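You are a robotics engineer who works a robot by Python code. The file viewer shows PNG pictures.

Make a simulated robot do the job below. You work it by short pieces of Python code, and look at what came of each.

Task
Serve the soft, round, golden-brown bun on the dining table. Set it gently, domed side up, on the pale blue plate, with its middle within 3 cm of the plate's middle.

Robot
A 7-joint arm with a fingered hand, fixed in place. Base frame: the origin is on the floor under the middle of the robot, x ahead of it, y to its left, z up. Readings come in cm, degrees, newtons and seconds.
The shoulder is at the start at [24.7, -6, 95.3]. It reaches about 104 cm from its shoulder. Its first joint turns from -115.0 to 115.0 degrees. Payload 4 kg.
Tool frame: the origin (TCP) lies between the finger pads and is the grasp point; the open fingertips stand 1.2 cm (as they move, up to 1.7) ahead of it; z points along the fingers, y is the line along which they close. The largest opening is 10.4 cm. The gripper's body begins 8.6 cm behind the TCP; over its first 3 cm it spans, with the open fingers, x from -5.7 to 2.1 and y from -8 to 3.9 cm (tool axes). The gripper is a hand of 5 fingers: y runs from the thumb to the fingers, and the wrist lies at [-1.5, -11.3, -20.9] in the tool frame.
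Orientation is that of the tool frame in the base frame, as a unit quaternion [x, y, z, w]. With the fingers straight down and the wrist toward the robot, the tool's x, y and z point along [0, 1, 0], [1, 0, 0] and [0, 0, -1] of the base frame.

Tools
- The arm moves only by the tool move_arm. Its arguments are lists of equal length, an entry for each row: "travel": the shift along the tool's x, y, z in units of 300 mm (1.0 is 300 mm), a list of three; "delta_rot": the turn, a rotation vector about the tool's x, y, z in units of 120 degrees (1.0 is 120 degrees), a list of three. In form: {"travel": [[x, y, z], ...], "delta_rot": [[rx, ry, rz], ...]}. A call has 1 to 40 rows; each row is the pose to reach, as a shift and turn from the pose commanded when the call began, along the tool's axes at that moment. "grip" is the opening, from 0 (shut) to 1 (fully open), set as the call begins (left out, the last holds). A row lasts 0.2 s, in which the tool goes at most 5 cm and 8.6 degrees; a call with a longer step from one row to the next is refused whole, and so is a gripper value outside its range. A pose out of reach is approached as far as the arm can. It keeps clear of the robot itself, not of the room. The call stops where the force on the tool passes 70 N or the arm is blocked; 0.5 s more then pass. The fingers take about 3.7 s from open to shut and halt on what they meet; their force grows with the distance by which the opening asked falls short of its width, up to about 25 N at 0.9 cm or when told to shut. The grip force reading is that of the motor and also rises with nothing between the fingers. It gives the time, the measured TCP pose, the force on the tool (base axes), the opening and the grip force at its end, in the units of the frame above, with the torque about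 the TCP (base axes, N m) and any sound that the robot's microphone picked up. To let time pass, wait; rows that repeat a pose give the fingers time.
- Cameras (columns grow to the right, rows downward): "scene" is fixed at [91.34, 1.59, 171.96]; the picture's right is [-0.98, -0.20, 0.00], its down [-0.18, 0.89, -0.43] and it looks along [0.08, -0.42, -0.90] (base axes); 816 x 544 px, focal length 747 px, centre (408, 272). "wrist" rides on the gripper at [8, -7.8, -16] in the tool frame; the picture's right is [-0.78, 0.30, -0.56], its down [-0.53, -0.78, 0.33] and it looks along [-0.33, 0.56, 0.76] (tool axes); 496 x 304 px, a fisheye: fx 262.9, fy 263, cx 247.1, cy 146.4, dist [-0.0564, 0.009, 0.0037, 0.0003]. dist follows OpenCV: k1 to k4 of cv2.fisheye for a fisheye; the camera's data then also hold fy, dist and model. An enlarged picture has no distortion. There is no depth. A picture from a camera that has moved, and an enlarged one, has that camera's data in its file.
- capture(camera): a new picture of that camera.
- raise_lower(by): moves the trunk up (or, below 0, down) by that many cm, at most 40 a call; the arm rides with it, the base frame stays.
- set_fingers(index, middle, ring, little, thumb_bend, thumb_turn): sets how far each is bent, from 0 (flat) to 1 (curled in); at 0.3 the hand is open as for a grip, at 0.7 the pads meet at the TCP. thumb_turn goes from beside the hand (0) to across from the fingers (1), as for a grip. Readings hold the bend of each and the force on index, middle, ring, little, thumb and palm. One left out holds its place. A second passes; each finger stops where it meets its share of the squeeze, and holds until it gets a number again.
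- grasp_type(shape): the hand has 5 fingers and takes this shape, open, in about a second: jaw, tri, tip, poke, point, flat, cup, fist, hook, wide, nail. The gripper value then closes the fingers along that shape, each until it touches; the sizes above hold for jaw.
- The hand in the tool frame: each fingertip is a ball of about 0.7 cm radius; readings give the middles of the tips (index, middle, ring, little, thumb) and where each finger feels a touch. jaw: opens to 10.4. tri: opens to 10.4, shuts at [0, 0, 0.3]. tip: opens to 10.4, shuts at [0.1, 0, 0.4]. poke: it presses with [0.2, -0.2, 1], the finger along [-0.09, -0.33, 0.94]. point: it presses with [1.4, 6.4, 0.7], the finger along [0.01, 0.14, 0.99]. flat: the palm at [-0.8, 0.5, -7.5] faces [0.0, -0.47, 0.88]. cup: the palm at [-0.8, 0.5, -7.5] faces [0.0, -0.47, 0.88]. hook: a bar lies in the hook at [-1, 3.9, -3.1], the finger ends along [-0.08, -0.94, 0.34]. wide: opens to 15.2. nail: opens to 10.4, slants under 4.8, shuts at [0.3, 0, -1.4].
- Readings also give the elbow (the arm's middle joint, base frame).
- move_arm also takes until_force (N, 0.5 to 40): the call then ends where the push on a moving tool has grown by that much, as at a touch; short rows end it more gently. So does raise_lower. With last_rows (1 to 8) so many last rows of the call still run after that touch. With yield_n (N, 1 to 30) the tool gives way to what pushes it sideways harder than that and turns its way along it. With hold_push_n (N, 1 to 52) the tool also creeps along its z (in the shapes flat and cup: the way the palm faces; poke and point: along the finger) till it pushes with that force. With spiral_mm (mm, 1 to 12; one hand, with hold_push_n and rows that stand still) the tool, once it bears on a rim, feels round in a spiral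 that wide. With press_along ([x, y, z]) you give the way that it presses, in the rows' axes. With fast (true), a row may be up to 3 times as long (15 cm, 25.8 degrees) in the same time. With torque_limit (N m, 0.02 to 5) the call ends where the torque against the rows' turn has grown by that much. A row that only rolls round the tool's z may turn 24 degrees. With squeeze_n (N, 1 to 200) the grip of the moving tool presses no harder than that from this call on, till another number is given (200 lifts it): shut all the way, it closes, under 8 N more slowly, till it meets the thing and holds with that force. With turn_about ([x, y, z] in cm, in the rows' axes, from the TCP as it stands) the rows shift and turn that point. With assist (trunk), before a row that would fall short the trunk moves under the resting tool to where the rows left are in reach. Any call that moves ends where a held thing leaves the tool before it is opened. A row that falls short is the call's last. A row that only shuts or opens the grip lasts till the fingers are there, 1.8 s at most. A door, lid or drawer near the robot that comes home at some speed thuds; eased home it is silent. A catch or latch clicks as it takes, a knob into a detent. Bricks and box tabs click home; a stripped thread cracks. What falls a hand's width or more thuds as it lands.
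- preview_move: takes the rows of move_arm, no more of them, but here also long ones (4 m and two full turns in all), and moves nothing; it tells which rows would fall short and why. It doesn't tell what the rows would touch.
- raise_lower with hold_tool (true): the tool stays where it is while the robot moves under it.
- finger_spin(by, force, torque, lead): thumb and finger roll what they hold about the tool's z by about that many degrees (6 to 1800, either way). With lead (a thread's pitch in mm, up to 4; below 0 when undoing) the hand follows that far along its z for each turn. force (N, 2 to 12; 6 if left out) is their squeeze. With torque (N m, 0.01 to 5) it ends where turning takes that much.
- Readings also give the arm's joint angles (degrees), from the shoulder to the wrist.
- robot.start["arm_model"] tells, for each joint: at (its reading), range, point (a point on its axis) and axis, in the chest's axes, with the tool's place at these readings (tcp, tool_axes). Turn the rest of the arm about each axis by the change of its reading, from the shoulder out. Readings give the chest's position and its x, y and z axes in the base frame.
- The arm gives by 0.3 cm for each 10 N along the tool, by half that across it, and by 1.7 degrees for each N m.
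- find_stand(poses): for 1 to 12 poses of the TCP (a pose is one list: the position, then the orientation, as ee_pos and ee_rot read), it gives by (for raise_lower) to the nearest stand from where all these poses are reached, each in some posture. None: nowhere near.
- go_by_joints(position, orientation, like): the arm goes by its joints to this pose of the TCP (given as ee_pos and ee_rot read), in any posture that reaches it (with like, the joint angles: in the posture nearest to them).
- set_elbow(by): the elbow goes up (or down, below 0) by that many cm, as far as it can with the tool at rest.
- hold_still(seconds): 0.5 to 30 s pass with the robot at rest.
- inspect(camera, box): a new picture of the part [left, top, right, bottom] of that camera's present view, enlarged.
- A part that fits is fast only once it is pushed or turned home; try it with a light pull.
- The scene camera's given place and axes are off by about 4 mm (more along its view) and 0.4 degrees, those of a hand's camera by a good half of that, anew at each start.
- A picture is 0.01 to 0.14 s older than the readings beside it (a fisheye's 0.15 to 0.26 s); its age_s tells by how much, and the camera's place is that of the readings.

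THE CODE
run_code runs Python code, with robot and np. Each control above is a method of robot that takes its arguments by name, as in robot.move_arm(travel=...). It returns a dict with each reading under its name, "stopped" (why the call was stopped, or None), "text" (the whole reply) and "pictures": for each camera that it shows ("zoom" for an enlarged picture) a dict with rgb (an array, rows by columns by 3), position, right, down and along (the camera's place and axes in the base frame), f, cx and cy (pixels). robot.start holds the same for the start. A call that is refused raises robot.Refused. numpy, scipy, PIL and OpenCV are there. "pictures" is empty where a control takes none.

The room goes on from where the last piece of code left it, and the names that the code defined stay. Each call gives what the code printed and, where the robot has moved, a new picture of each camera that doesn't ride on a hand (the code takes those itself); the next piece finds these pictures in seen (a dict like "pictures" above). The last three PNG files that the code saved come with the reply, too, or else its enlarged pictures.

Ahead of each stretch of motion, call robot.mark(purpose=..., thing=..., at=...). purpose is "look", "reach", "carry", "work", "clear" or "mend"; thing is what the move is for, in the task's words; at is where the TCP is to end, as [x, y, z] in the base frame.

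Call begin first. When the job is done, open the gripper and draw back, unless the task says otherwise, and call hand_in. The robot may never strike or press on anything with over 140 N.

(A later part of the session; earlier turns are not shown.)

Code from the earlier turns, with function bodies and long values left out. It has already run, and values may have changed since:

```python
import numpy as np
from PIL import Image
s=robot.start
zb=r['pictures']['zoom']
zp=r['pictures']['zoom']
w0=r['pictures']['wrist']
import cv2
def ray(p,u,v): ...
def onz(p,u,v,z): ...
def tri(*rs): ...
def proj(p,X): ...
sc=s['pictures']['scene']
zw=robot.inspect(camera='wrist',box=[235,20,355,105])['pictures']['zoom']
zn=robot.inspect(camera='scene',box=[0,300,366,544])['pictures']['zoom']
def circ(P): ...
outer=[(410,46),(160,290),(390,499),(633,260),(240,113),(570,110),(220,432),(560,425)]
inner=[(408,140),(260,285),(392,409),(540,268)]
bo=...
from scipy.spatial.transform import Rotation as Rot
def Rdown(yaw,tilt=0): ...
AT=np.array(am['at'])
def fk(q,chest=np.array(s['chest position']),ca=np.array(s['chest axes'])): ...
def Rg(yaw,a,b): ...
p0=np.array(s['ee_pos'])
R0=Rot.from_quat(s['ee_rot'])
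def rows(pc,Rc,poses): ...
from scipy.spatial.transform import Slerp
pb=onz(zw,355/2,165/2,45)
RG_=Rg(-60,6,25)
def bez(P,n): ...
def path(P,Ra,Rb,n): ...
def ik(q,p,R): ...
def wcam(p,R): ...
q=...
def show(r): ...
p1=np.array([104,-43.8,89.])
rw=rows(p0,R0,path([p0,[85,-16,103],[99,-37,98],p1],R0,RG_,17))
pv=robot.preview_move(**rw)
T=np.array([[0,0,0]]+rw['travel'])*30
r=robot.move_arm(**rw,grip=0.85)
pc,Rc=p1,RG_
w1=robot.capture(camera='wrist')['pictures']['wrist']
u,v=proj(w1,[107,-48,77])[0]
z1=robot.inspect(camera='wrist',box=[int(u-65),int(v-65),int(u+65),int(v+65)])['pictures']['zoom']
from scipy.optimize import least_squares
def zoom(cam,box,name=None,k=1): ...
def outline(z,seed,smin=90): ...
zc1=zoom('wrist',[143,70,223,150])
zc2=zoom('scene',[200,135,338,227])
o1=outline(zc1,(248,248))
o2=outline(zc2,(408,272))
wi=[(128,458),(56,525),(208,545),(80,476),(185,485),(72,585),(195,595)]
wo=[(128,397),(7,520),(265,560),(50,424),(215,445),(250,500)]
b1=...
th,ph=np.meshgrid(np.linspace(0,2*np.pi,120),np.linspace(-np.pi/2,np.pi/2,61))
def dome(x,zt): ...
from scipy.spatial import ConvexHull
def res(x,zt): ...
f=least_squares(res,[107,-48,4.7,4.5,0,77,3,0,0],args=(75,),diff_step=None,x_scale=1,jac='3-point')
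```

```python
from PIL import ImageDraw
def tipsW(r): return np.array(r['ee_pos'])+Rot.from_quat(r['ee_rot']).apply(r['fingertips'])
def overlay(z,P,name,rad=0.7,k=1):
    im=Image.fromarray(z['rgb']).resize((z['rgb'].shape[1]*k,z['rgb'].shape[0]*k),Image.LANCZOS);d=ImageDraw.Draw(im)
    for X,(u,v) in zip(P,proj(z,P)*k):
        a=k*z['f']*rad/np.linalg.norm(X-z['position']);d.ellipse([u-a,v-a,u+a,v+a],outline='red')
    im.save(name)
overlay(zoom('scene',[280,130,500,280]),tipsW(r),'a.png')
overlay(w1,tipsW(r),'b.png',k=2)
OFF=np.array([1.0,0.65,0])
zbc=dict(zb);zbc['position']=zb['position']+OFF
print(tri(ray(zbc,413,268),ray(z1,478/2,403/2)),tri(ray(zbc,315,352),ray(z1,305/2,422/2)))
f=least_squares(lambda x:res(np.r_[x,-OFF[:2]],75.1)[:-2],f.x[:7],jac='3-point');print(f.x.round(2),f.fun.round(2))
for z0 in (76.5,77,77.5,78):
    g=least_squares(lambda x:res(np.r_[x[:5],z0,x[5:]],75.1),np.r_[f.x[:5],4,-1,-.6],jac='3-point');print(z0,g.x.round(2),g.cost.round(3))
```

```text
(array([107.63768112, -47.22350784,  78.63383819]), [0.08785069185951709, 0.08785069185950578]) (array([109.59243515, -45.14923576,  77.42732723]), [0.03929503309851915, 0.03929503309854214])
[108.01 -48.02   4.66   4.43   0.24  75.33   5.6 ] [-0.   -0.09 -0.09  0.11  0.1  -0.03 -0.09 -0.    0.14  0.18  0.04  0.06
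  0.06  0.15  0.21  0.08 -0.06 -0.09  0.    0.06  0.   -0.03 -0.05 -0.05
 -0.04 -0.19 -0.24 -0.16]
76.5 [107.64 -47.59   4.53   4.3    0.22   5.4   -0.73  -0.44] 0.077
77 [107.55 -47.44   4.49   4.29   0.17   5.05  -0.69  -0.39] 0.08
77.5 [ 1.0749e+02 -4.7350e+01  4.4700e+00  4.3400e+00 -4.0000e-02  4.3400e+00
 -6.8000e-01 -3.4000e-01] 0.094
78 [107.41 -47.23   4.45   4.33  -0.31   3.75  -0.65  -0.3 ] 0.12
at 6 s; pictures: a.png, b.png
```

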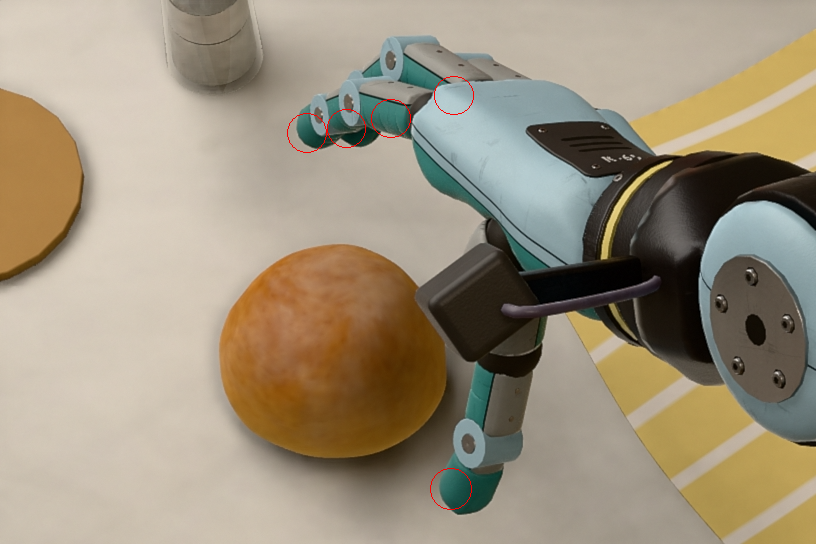

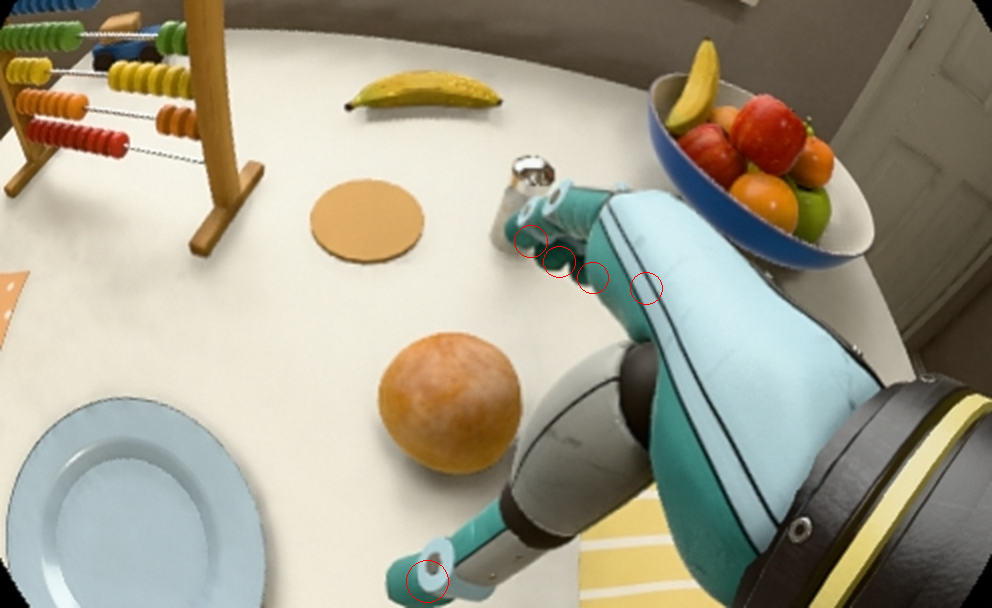

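```python
p2=np.array([107.85,-47.4,77.5])
rw=rows(pc,Rc,path([pc,[106.8,-47.6,86.5],[107.6,-47.5,83],p2],Rc,Rc,12))
pv=robot.preview_move(**rw);print(pv['text'])
assert 'every row is in reach' in pv['text']
robot.mark(purpose='reach',thing='bun',at=list(p2))
r=robot.move_arm(**rw,grip=0.77,squeeze_n=5);show(r)
pc=p2
print(tipsW(r).round(1))
w2=robot.capture(camera='wrist')['pictures']['wrist']
overlay(w2,tipsW(r),'b.png',k=2)
overlay(zoom('scene',[290,160,470,280]),tipsW(r),'a.png')
```

```text
every row is in reach
fingertips at the last pose, as now bent (base frame): [[111.6, -53.3, 79.1], [110.4, -54.2, 78.3], [109.0, -55.2, 78.0], [106.8, -55.8, 79.1], [104.0, -41.3, 77.3]]
stopped None
clock 8.9
ee_pos [107.79, -47.42, 77.55]
ee_rot [0.938, 0.265, 0.222, -0.007]
force [0.3, 0.5, -0.3]
ft_torque [0.05, -0.01, -0.01]
finger_gap 11.57
grasp_force 0.1
bend [0.27, 0.26, 0.26, 0.22, 0.13, 0.97]
finger forces [0.0, 0.0, 0.0, 0.0, 0.1, 0.0]
fingertips [[0.56, 6.47, -0.16], [-1.09, 6.55, -0.08], [-2.65, 6.61, -0.26], [-4.32, 6.22, -2.36], [-0.05, -6.71, -0.17]]
joint angles [16.0, 70.1, -30.3, 49.3, 48.6, 18.9, 12.5]
elbow [63.72, -19.22, 106.53]
chest position [24.8, -0.14, 95.19]
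joints allow a turn about the tool's z of [30.0, -70.0]
[[111.4 -52.7  78.6]
 [110.2 -53.6  77.8]
 [109.  -54.4  77.4]
 [106.6 -55.2  78.5]
 [104.3 -41.7  77. ]]
at 9 s; pictures: scene, b.png, a.png
```

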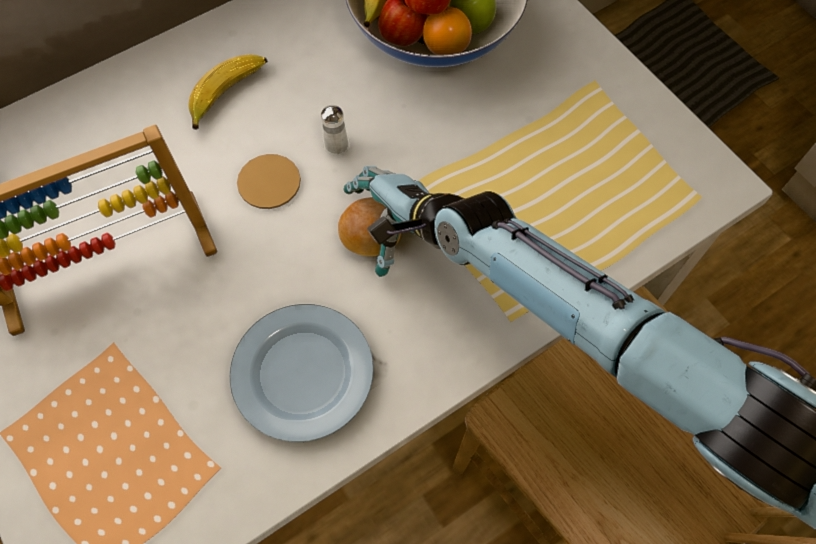

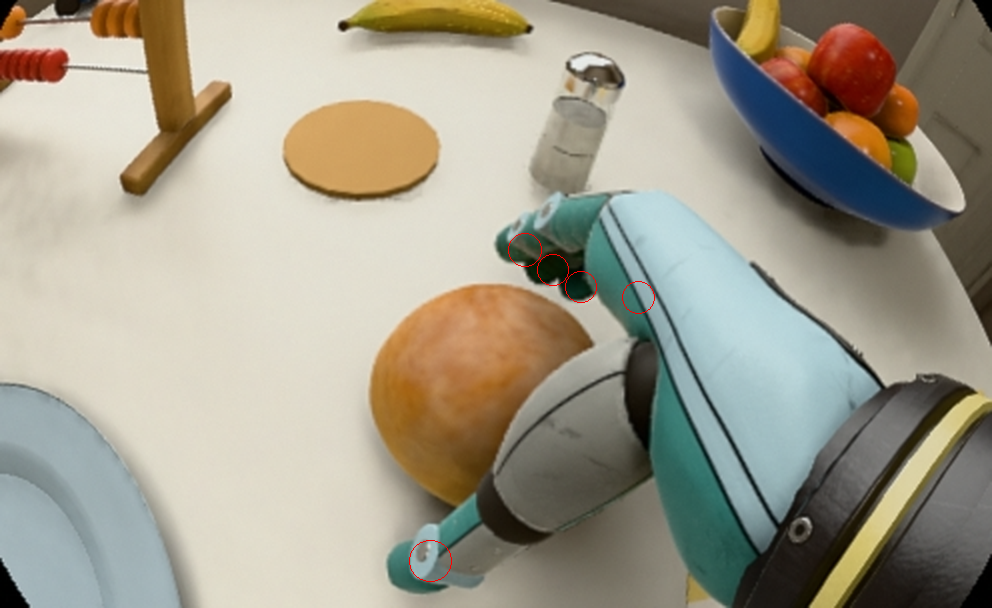

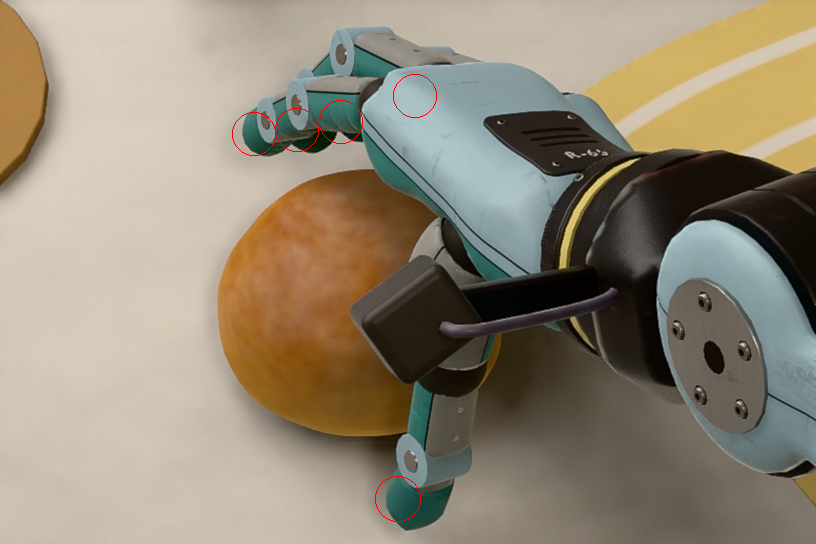

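```python
robot.mark(purpose='reach',thing='bun',at=list(pc))
r=robot.move_arm(travel=[[0,0,0]],delta_rot=[[0,0,0]],grip=0.0,squeeze_n=5);print(r['text'])
print(tipsW(r).round(1))
w3=robot.capture(camera='wrist')['pictures']['wrist']
overlay(w3,tipsW(r),'b.png',k=2)
overlay(zoom('scene',[290,160,470,280]),tipsW(r),'a.png')
```

```text
clock: 14.6
ee_pos: [107.76, -47.39, 77.59]
ee_rot: [0.938, 0.264, 0.223, -0.007]
force: [-0.1, 0.2, 1.5]
mean force: [0.11, -0.07, 0.16]
ft_torque: [0.03, -0.03, -0.02]
finger_gap: 1.82
grasp_force: 5.3
shape: wide
bend: [0.71, 0.71, 0.71, 0.28, 0.52, 1.0]
finger forces: [0.1, 0.0, 0.0, 0.0, 0.0, 0.0]
fingertips: [[0.63, -0.01, 0.29], [-1.11, 0.05, 0.54], [-2.77, 0.08, 0.04], [-4.35, 5.98, -2.08], [0.09, -3.89, 0.28]]
joint angles: [16.0, 70.0, -30.2, 49.5, 48.6, 18.8, 12.4]
elbow: [63.43, -19.11, 106.27]
joints allow a turn about the tool's z of: [30.0, -70.0]
trunk travel left (down, up): [-48.8, 42.2]
chest position: [24.8, -0.13, 95.19]
chest axes: [[1.0, 0.0, -0.0013], [0.0, 1.0, 0.0008], [0.0013, -0.0008, 1.0]]
[[108.4 -47.   77.6]
 [107.2 -47.9  76.6]
 [105.7 -48.8  76.4]
 [106.6 -54.9  78.3]
 [106.  -44.   77. ]]
at 15 s; pictures: scene, b.png, a.png
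```

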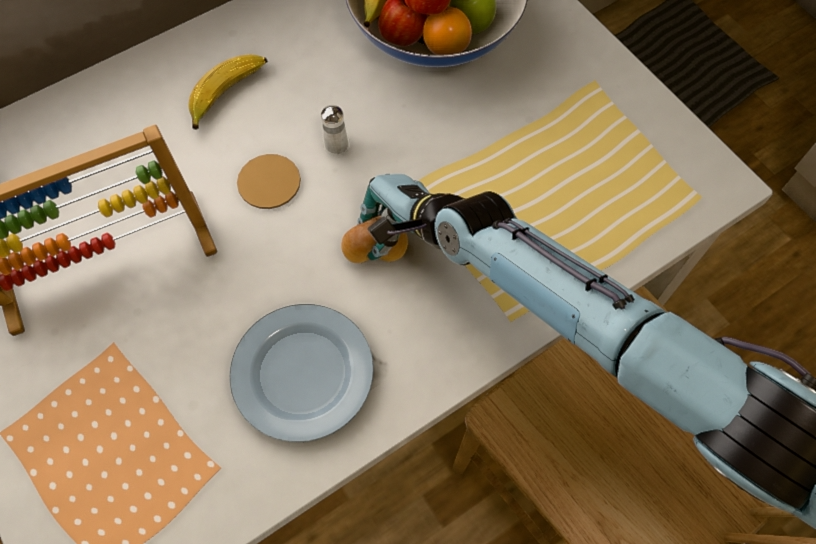

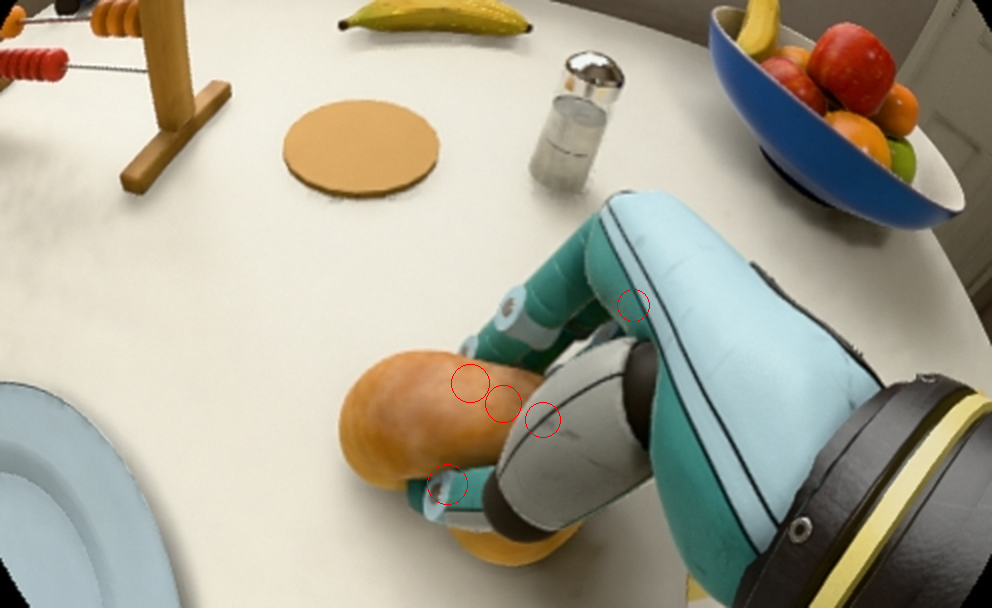

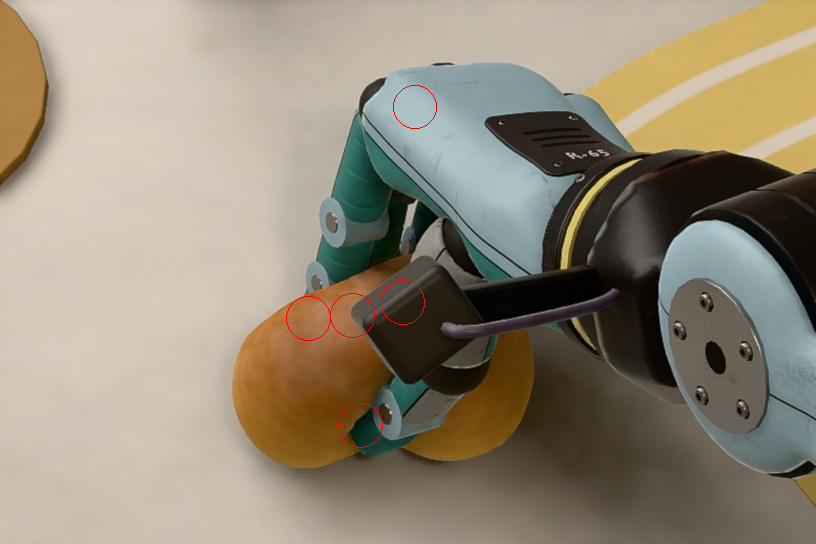

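```python
robot.mark(purpose='mend',thing='bun',at=list(pc))
r=robot.move_arm(travel=[[0,0,0]],delta_rot=[[0,0,0]],grip=0.44);print(r['text'])
print(tipsW(r).round(1))
w3=robot.capture(camera='wrist')['pictures']['wrist']
overlay(w3,tipsW(r),'b.png',k=2)
overlay(zoom('scene',[290,160,470,280]),tipsW(r),'a.png')
```

```text
clock: 15.8
ee_pos: [107.76, -47.4, 77.56]
ee_rot: [0.938, 0.264, 0.223, -0.007]
force: [0.3, 0.1, -0.4]
mean force: [-0.06, -0.05, 0.12]
ft_torque: [0.0, 0.02, 0.01]
finger_gap: 6.7
grasp_force: 0.1
shape: wide
bend: [0.44, 0.44, 0.44, 0.44, 0.45, 0.99]
finger forces: [0.0, 0.0, 0.1, 0.0, 0.0, 0.0]
fingertips: [[0.57, 4.1, 0.38], [-1.11, 4.0, 0.36], [-2.71, 4.05, -0.05], [-4.24, 4.26, -1.38], [0.02, -4.11, 0.24]]
joint angles: [16.0, 70.0, -30.2, 49.5, 48.6, 18.8, 12.4]
elbow: [63.43, -19.11, 106.27]
joints allow a turn about the tool's z of: [30.0, -70.0]
trunk travel left (down, up): [-48.8, 42.2]
chest position: [24.8, -0.13, 95.19]
chest axes: [[1.0, 0.0, -0.0013], [0.0, 1.0, 0.0008], [0.0013, -0.0008, 1.0]]
[[110.4 -50.6  77.9]
 [109.1 -51.3  77.2]
 [107.7 -52.2  76.9]
 [106.1 -53.3  77.5]
 [105.8 -43.8  76.9]]
at 16 s; pictures: scene, b.png, a.png
```

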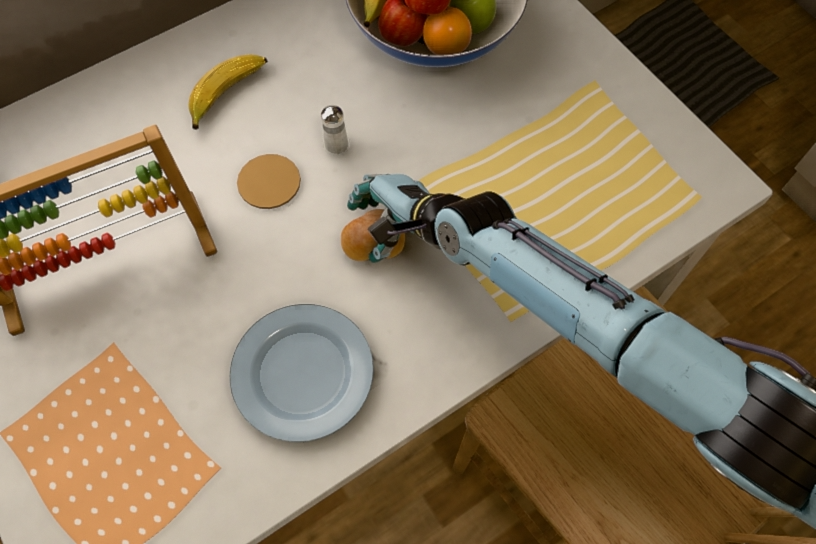

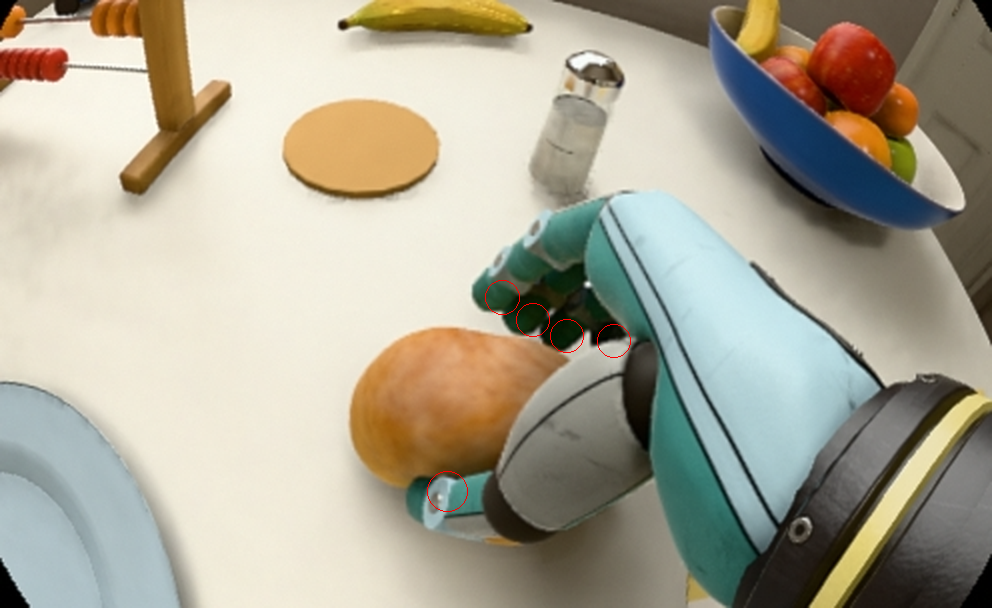

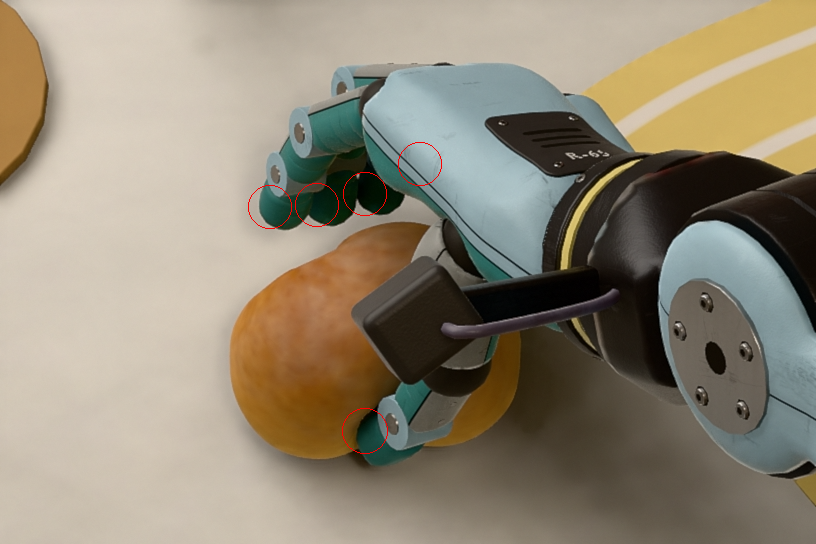

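```python
overlay(zoom('scene',[290,160,470,280]),tipsW(r),'a0.png')
r=robot.hold_still(seconds=2);show(r)
w3=robot.capture(camera='wrist')['pictures']['wrist']
overlay(w3,tipsW(r),'b.png',k=2)
overlay(zoom('scene',[290,160,470,280]),tipsW(r),'a.png')
```

```text
stopped None
clock 17.8
ee_pos [107.76, -47.39, 77.57]
ee_rot [0.938, 0.264, 0.223, -0.007]
force [-0.1, 1.4, -0.6]
ft_torque [0.0, 0.01, 0.03]
finger_gap 6.71
grasp_force 0.1
bend [0.44, 0.44, 0.44, 0.44, 0.45, 0.99]
finger forces [0.1, 0.0, 0.1, 0.0, 0.0, 0.1]
fingertips [[0.57, 4.1, 0.38], [-1.11, 4.0, 0.36], [-2.71, 4.05, -0.05], [-4.24, 4.26, -1.38], [0.02, -4.11, 0.24]]
joint angles [16.0, 70.0, -30.2, 49.5, 48.6, 18.8, 12.4]
elbow [63.43, -19.11, 106.27]
chest position [24.8, -0.13, 95.19]
mean force [0.03, 0.27, -0.06]
at 18 s; pictures: scene, a0.png, b.png, a.png
```

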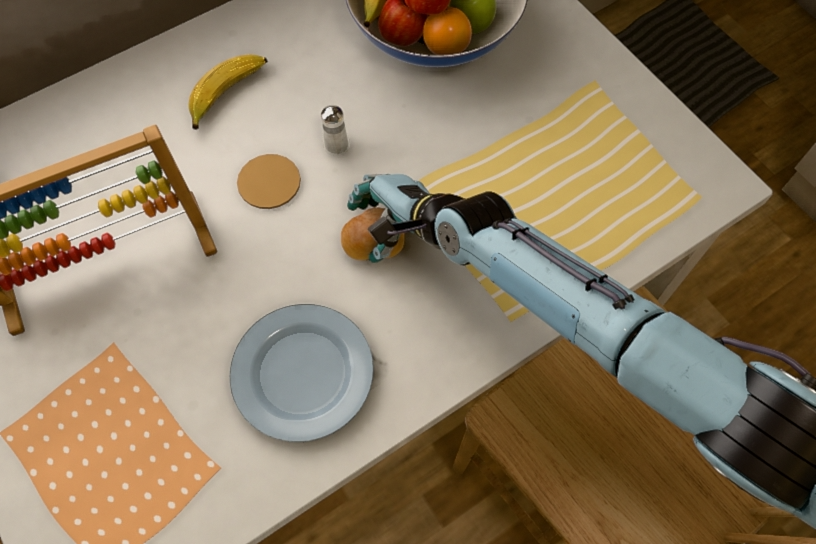

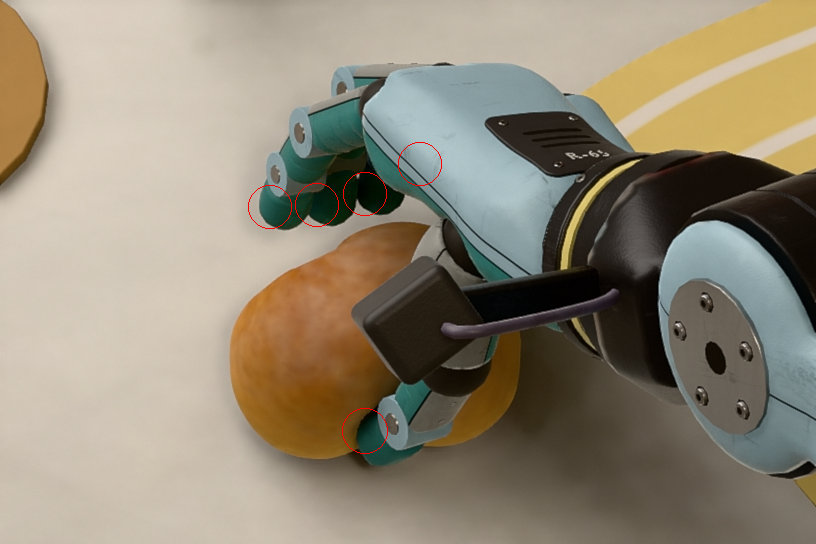

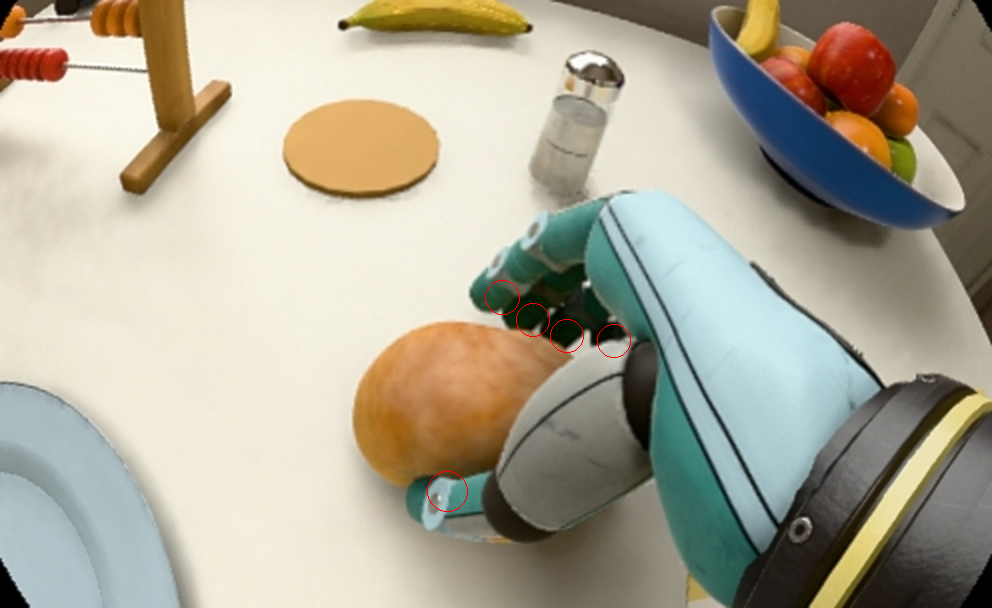

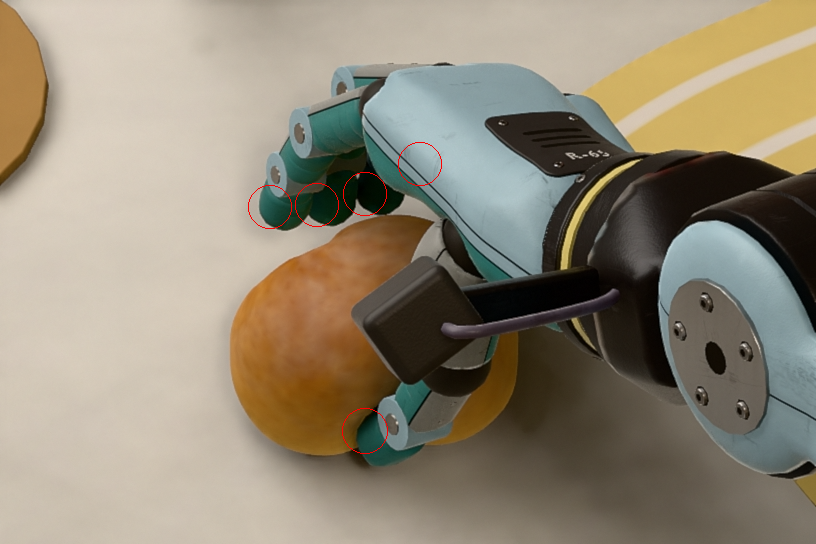

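```python
robot.mark(purpose='reach',thing='bun',at=list(pc))
r=robot.move_arm(travel=[[0,0,0]],delta_rot=[[0,0,0]],grip=0.30);print(r['text'])
print(tipsW(r).round(1))
w3=robot.capture(camera='wrist')['pictures']['wrist']
overlay(w3,tipsW(r),'b.png',k=2)
za=zoom('scene',[290,160,470,280])
overlay(za,tipsW(r),'a.png')
```

```text
clock: 19.5
ee_pos: [107.77, -47.4, 77.56]
ee_rot: [0.938, 0.264, 0.223, -0.007]
force: [0.2, 0.0, -1.0]
mean force: [-0.1, 0.14, 0.06]
ft_torque: [-0.04, 0.01, 0.04]
finger_gap: 4.33
grasp_force: 1.6
shape: wide
bend: [0.55, 0.54, 0.57, 0.58, 0.53, 1.0]
finger forces: [0.1, 0.0, 0.1, 0.1, 0.0, 0.0]
fingertips: [[0.6, 2.7, 0.34], [-1.09, 2.83, 0.27], [-2.79, 2.42, 0.15], [-4.33, 2.51, -1.23], [0.03, -3.09, 0.38]]
joint angles: [16.0, 70.0, -30.2, 49.5, 48.6, 18.8, 12.4]
elbow: [63.43, -19.11, 106.27]
joints allow a turn about the tool's z of: [30.0, -70.0]
trunk travel left (down, up): [-48.8, 42.2]
chest position: [24.8, -0.14, 95.19]
chest axes: [[1.0, 0.0, -0.0013], [0.0, 1.0, 0.0008], [0.0013, -0.0008, 1.0]]
[[109.7 -49.4  77.8]
 [108.5 -50.3  77.2]
 [106.9 -50.8  76.5]
 [105.2 -51.9  77.1]
 [106.4 -44.7  76.9]]
at 20 s; pictures: scene, b.png, a.png
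```

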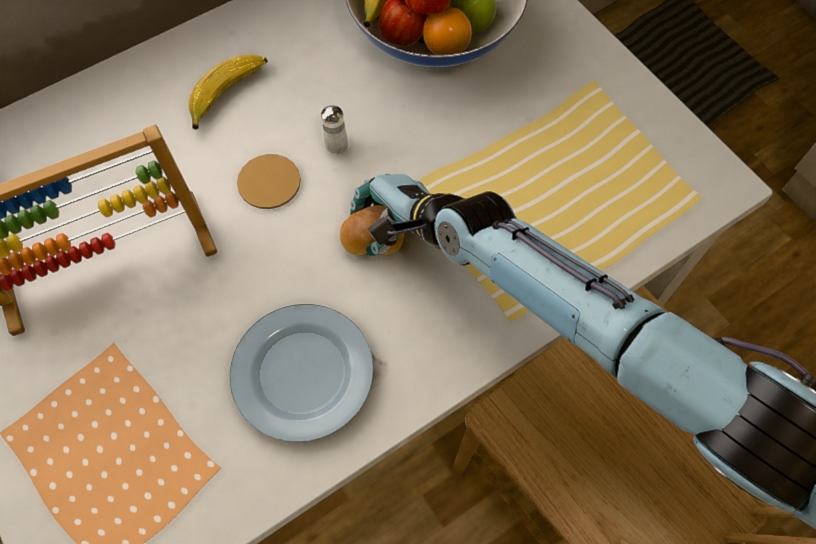

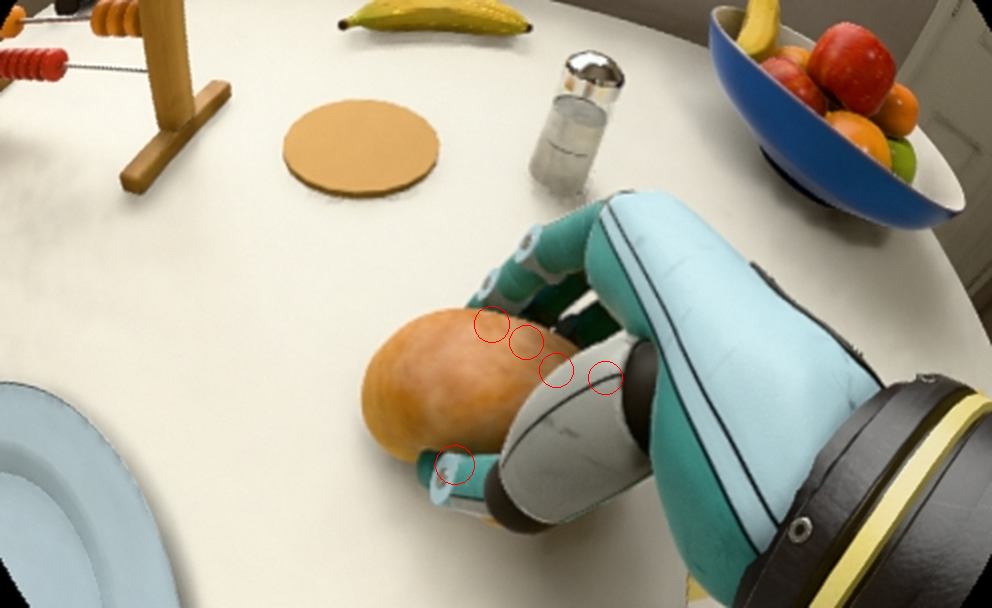

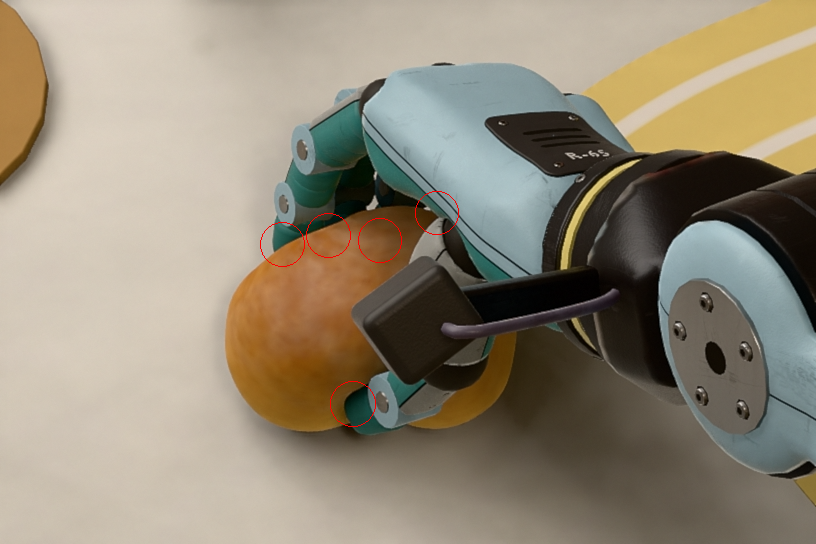

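```python
bc=onz(za,370,318,77.3);PL=np.array([111.2,-25.6])
p4=np.r_[pc[:2]+PL-bc[:2],78.0];print(bc,p4)
robot.mark(purpose='carry',thing='bun',at=list(p4))
p3=pc+[0.1,0.6,3.5]
r=robot.move_arm(**rows(pc,Rc,path([pc,pc+[0,0,2],p3],Rc,Rc,5)));show(r)
pc=p3
w4=robot.capture(camera='wrist')['pictures']['wrist']
overlay(w4,tipsW(r),'b.png',k=2)
overlay(zoom('scene',[290,160,470,280]),tipsW(r),'a.png')
```

```text
[106.48537341 -47.58571285  77.3       ] [112.56462659 -25.41428715  78.        ]
stopped None
clock 21.2
ee_pos [107.98, -46.8, 81.07]
ee_rot [0.938, 0.264, 0.223, -0.007]
force [-0.5, 0.5, -0.6]
ft_torque [-0.01, 0.0, 0.0]
finger_gap 4.38
grasp_force 0.1
bend [0.55, 0.55, 0.59, 0.59, 0.55, 1.0]
finger forces [0.1, 0.1, 0.0, 0.1, 0.1, 0.1]
fingertips [[0.6, 2.7, 0.34], [-1.07, 2.71, 0.33], [-2.73, 2.17, 0.03], [-4.27, 2.37, -1.2], [-0.01, -3.27, 0.3]]
joint angles [14.7, 67.5, -32.3, 49.9, 47.3, 21.4, 14.7]
elbow [63.35, -18.1, 108.52]
chest position [24.8, -0.13, 95.19]
joints allow a turn about the tool's z of [30.0, -70.0]
at 21 s; pictures: scene, b.png, a.png
```

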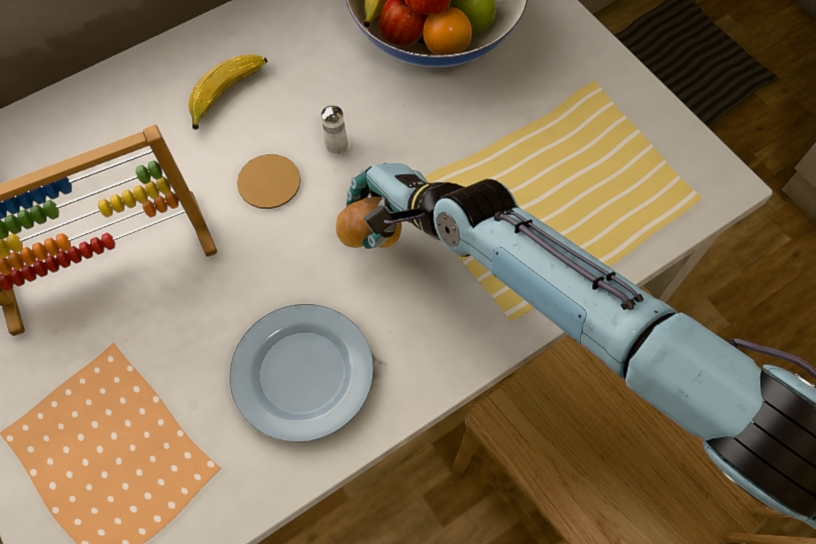

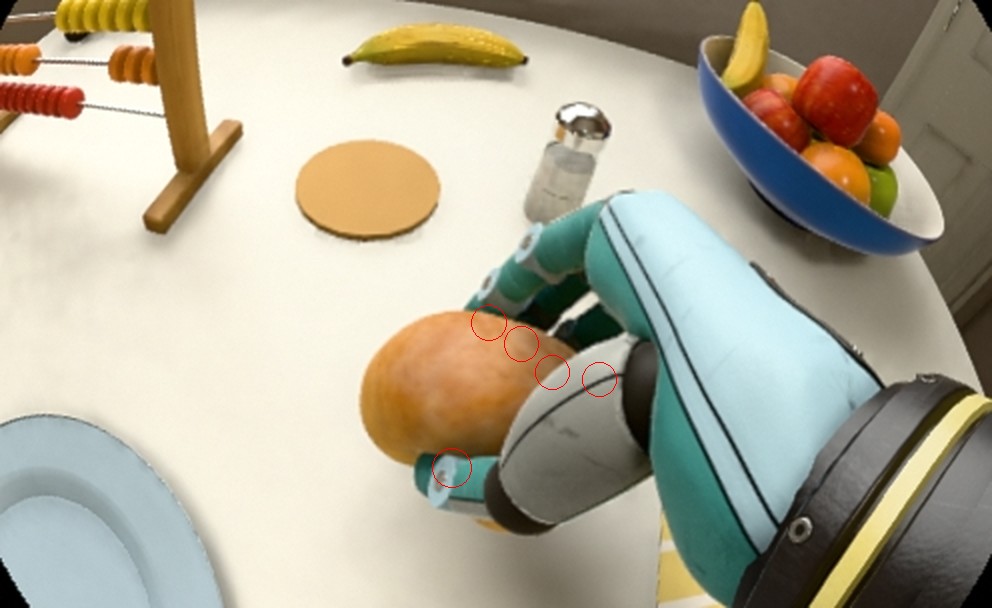

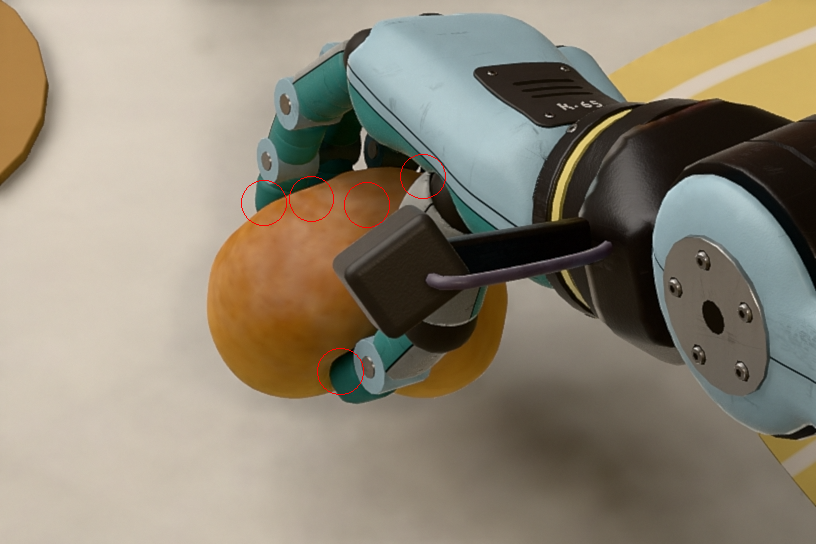

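```python
p4=np.array([112.55,-25.7,78.15])
rw=rows(pc,Rc,path([pc,[108.6,-44,85.5],[112.3,-27,85],[112.55,-25.7,84],p4],Rc,Rc,16))
pv=robot.preview_move(**rw);print(pv['text'])
assert 'every row is in reach' in pv['text']
robot.mark(purpose='carry',thing='bun',at=list(p4))
r=robot.move_arm(**rw);show(r)
pc=p4
w5=robot.capture(camera='wrist')['pictures']['wrist']
overlay(w5,tipsW(r),'b.png',k=2)
overlay(zoom('scene',[190,290,420,455]),tipsW(r),'a.png')
```

```text
every row is in reach
fingertips at the last pose, as now bent (base frame): [[114.5, -27.7, 78.5], [113.2, -28.5, 77.9], [111.5, -29.0, 77.4], [109.9, -30.0, 77.8], [111.1, -22.9, 77.7]]
stopped None
clock 25.0
ee_pos [112.53, -25.71, 78.26]
ee_rot [0.938, 0.264, 0.223, -0.007]
force [0.3, 0.3, -0.1]
ft_torque [0.02, -0.02, -0.01]
finger_gap 4.38
grasp_force 0.1
bend [0.55, 0.55, 0.59, 0.59, 0.55, 1.0]
finger forces [0.0, 0.0, 0.0, 0.1, 0.1, 0.0]
fingertips [[0.6, 2.7, 0.34], [-1.07, 2.71, 0.33], [-2.73, 2.17, 0.03], [-4.27, 2.37, -1.2], [-0.01, -3.27, 0.3]]
joint angles [-9.1, 69.5, -45.6, 59.5, 45.8, 18.2, 35.0]
elbow [65.3, -2.27, 107.6]
chest position [24.87, -0.22, 95.25]
joints allow a turn about the tool's z of [40.0, -100.0]
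at 25 s; pictures: scene, b.png, a.png
```

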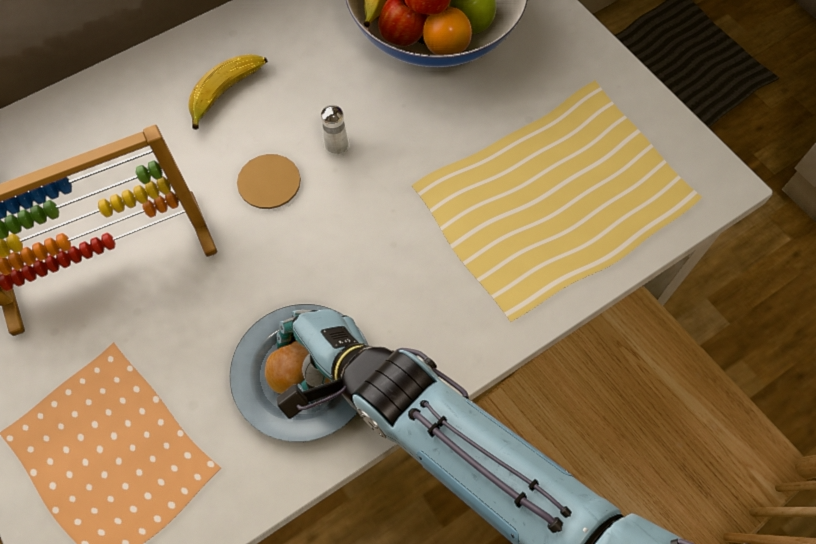

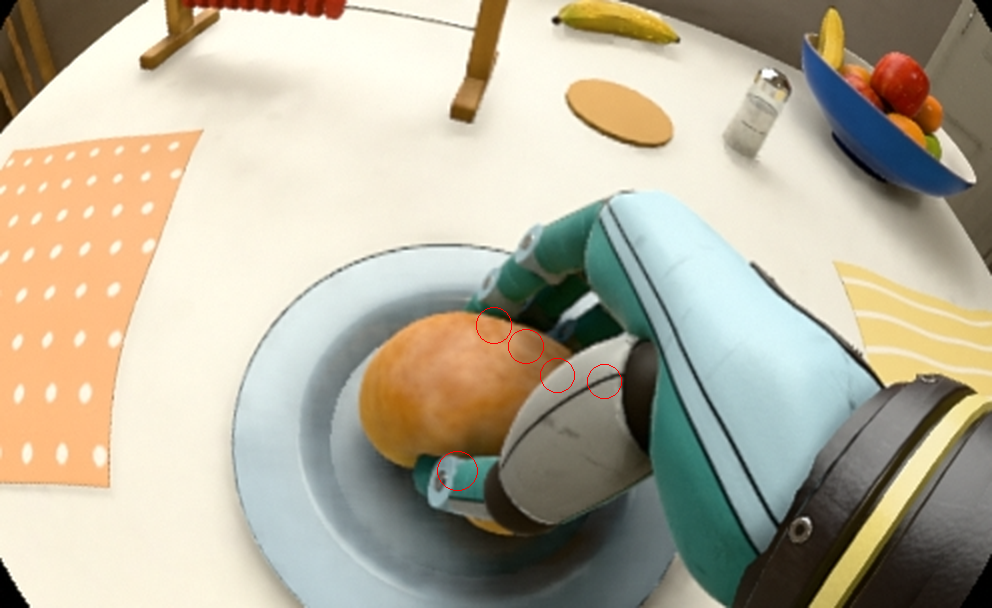

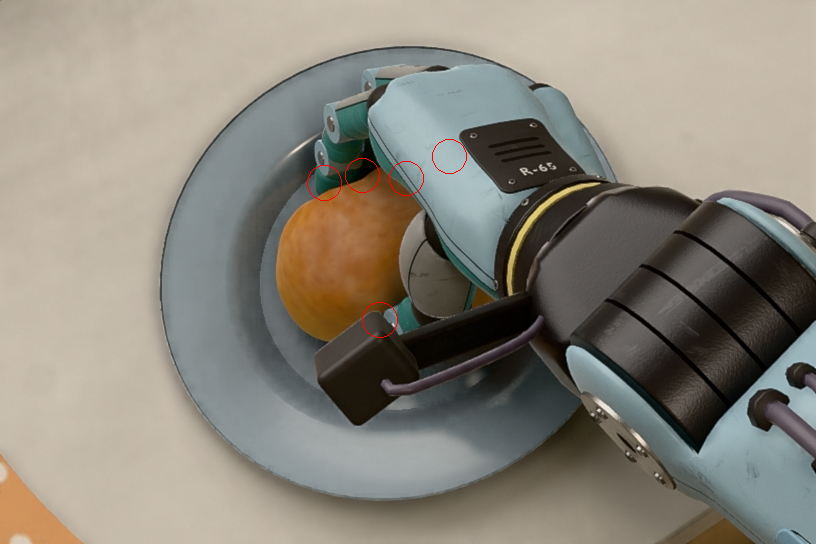

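```python
print('napkin corner',tri(ray(w1,29/2,271/2),ray(w5,203/2,130/2)))
print('napkin edge length by z')
for z in (74.5,75,75.5):
    print(z,np.linalg.norm(onz(w5,203/2,130/2,z)-onz(w5,109/2,487/2,z)),np.linalg.norm(onz(zn,254,95,z)-onz(zn,493,376,z)),
      np.linalg.norm(onz(w5,835/2,261/2,z)-onz(w5,109/2,487/2,z)),np.linalg.norm(onz(sc,412.5,186,z)-onz(zn,493,376,z)))
wo5=[(440,244),(340,270),(270,328),(232,430),(252,535),(300,603),(650,588)]
for z in (76.5,77,77.5):
    print(z,circ([onz(w5,q[0]/2,q[1]/2,z) for q in wo5])[:2],circ([onz(w1,q[0]/2,q[1]/2,z) for q in wo])[:2])
c5=circ([onz(w5,q[0]/2,q[1]/2,77) for q in wo5])[0]
for z in (75,75.5,76): print(z,[np.linalg.norm(onz(w5,q[0]/2,q[1]/2,z)[:2]-c5).round(2) for q in [(331,440),(340,393),(365,357)]])
z5=zoom('wrist',[140,130,310,300],'a.png',2)
```

```text
napkin corner (array([138.45812168, -24.01148783,  75.33041301]), [0.07715009271535617, 0.07715009271536644])
napkin edge length by z
74.5 24.506764342608616 23.846268068782212 50.737177932112004 49.00601105754093
75 23.914241026781507 23.723929324329198 49.510456995648966 48.75459503528799
75.5 23.321717710954434 23.601590579876174 48.2837360591859 48.50317901303507
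76.5 (array([112.0883138 , -24.96708081]), np.float64(9.592148805327364)) (array([112.17845565, -24.59197368]), np.float64(9.629372704448103))
77 (array([111.98691354, -24.75489984]), np.float64(9.335399640303113)) (array([111.9659311 , -24.77227102]), np.float64(9.466933893643384))
77.5 (array([111.88551327, -24.54271888]), np.float64(9.078650475277128)) (array([111.75340654, -24.95256836]), np.float64(9.304495082839926))
75 [np.float64(5.6), np.float64(5.8), np.float64(5.98)]
75.5 [np.float64(5.55), np.float64(5.67), np.float64(5.77)]
76 [np.float64(5.51), np.float64(5.55), np.float64(5.57)]
at 25 s; pictures: a.png
```

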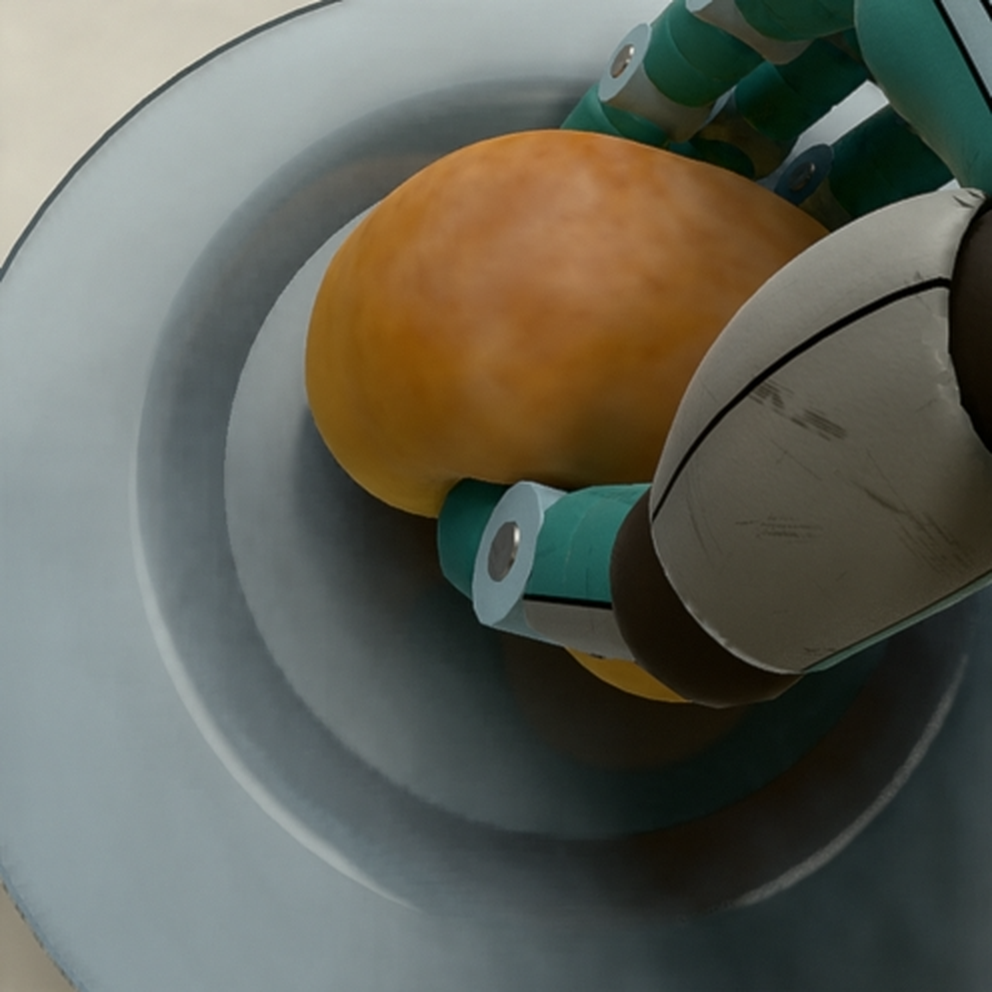

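```python
robot.mark(purpose='clear',thing='bun',at=list(pc))
r=robot.move_arm(travel=[[0,0,0]],delta_rot=[[0,0,0]],grip=0.68);print(r['text'])
print(tipsW(r).round(1))
w6=robot.capture(camera='wrist')['pictures']['wrist']
overlay(w6,tipsW(r),'b.png',k=2)
overlay(zoom('scene',[190,290,420,455]),tipsW(r),'a.png')
```

```text
clock: 26.6
ee_pos: [112.52, -25.63, 78.3]
ee_rot: [0.938, 0.264, 0.223, -0.007]
force: [-0.1, -0.6, -0.1]
mean force: [-0.18, 0.03, 0.03]
ft_torque: [0.0, 0.0, 0.0]
finger_gap: 9.83
grasp_force: 0.0
shape: wide
bend: [0.31, 0.31, 0.3, 0.34, 0.34, 0.97]
finger forces: [0.0, 0.1, 0.1, 0.0, 0.1, 0.1]
fingertips: [[0.54, 5.78, 0.37], [-1.11, 5.86, 0.45], [-2.67, 5.88, 0.1], [-4.22, 5.38, -1.64], [0.02, -5.91, 0.08]]
joint angles: [-9.0, 69.5, -45.6, 59.5, 45.8, 18.2, 35.0]
elbow: [65.3, -2.27, 107.6]
joints allow a turn about the tool's z of: [40.0, -100.0]
trunk travel left (down, up): [-48.8, 42.2]
chest position: [24.86, -0.22, 95.25]
chest axes: [[1.0, 0.0, -0.0014], [0.0, 1.0, 0.0003], [0.0014, -0.0003, 1.0]]
[[116.  -30.3  78.8]
 [114.8 -31.2  78. ]
 [113.5 -32.   77.7]
 [111.3 -32.6  78.6]
 [109.6 -20.5  77.6]]
at 27 s; pictures: scene, b.png, a.png
```

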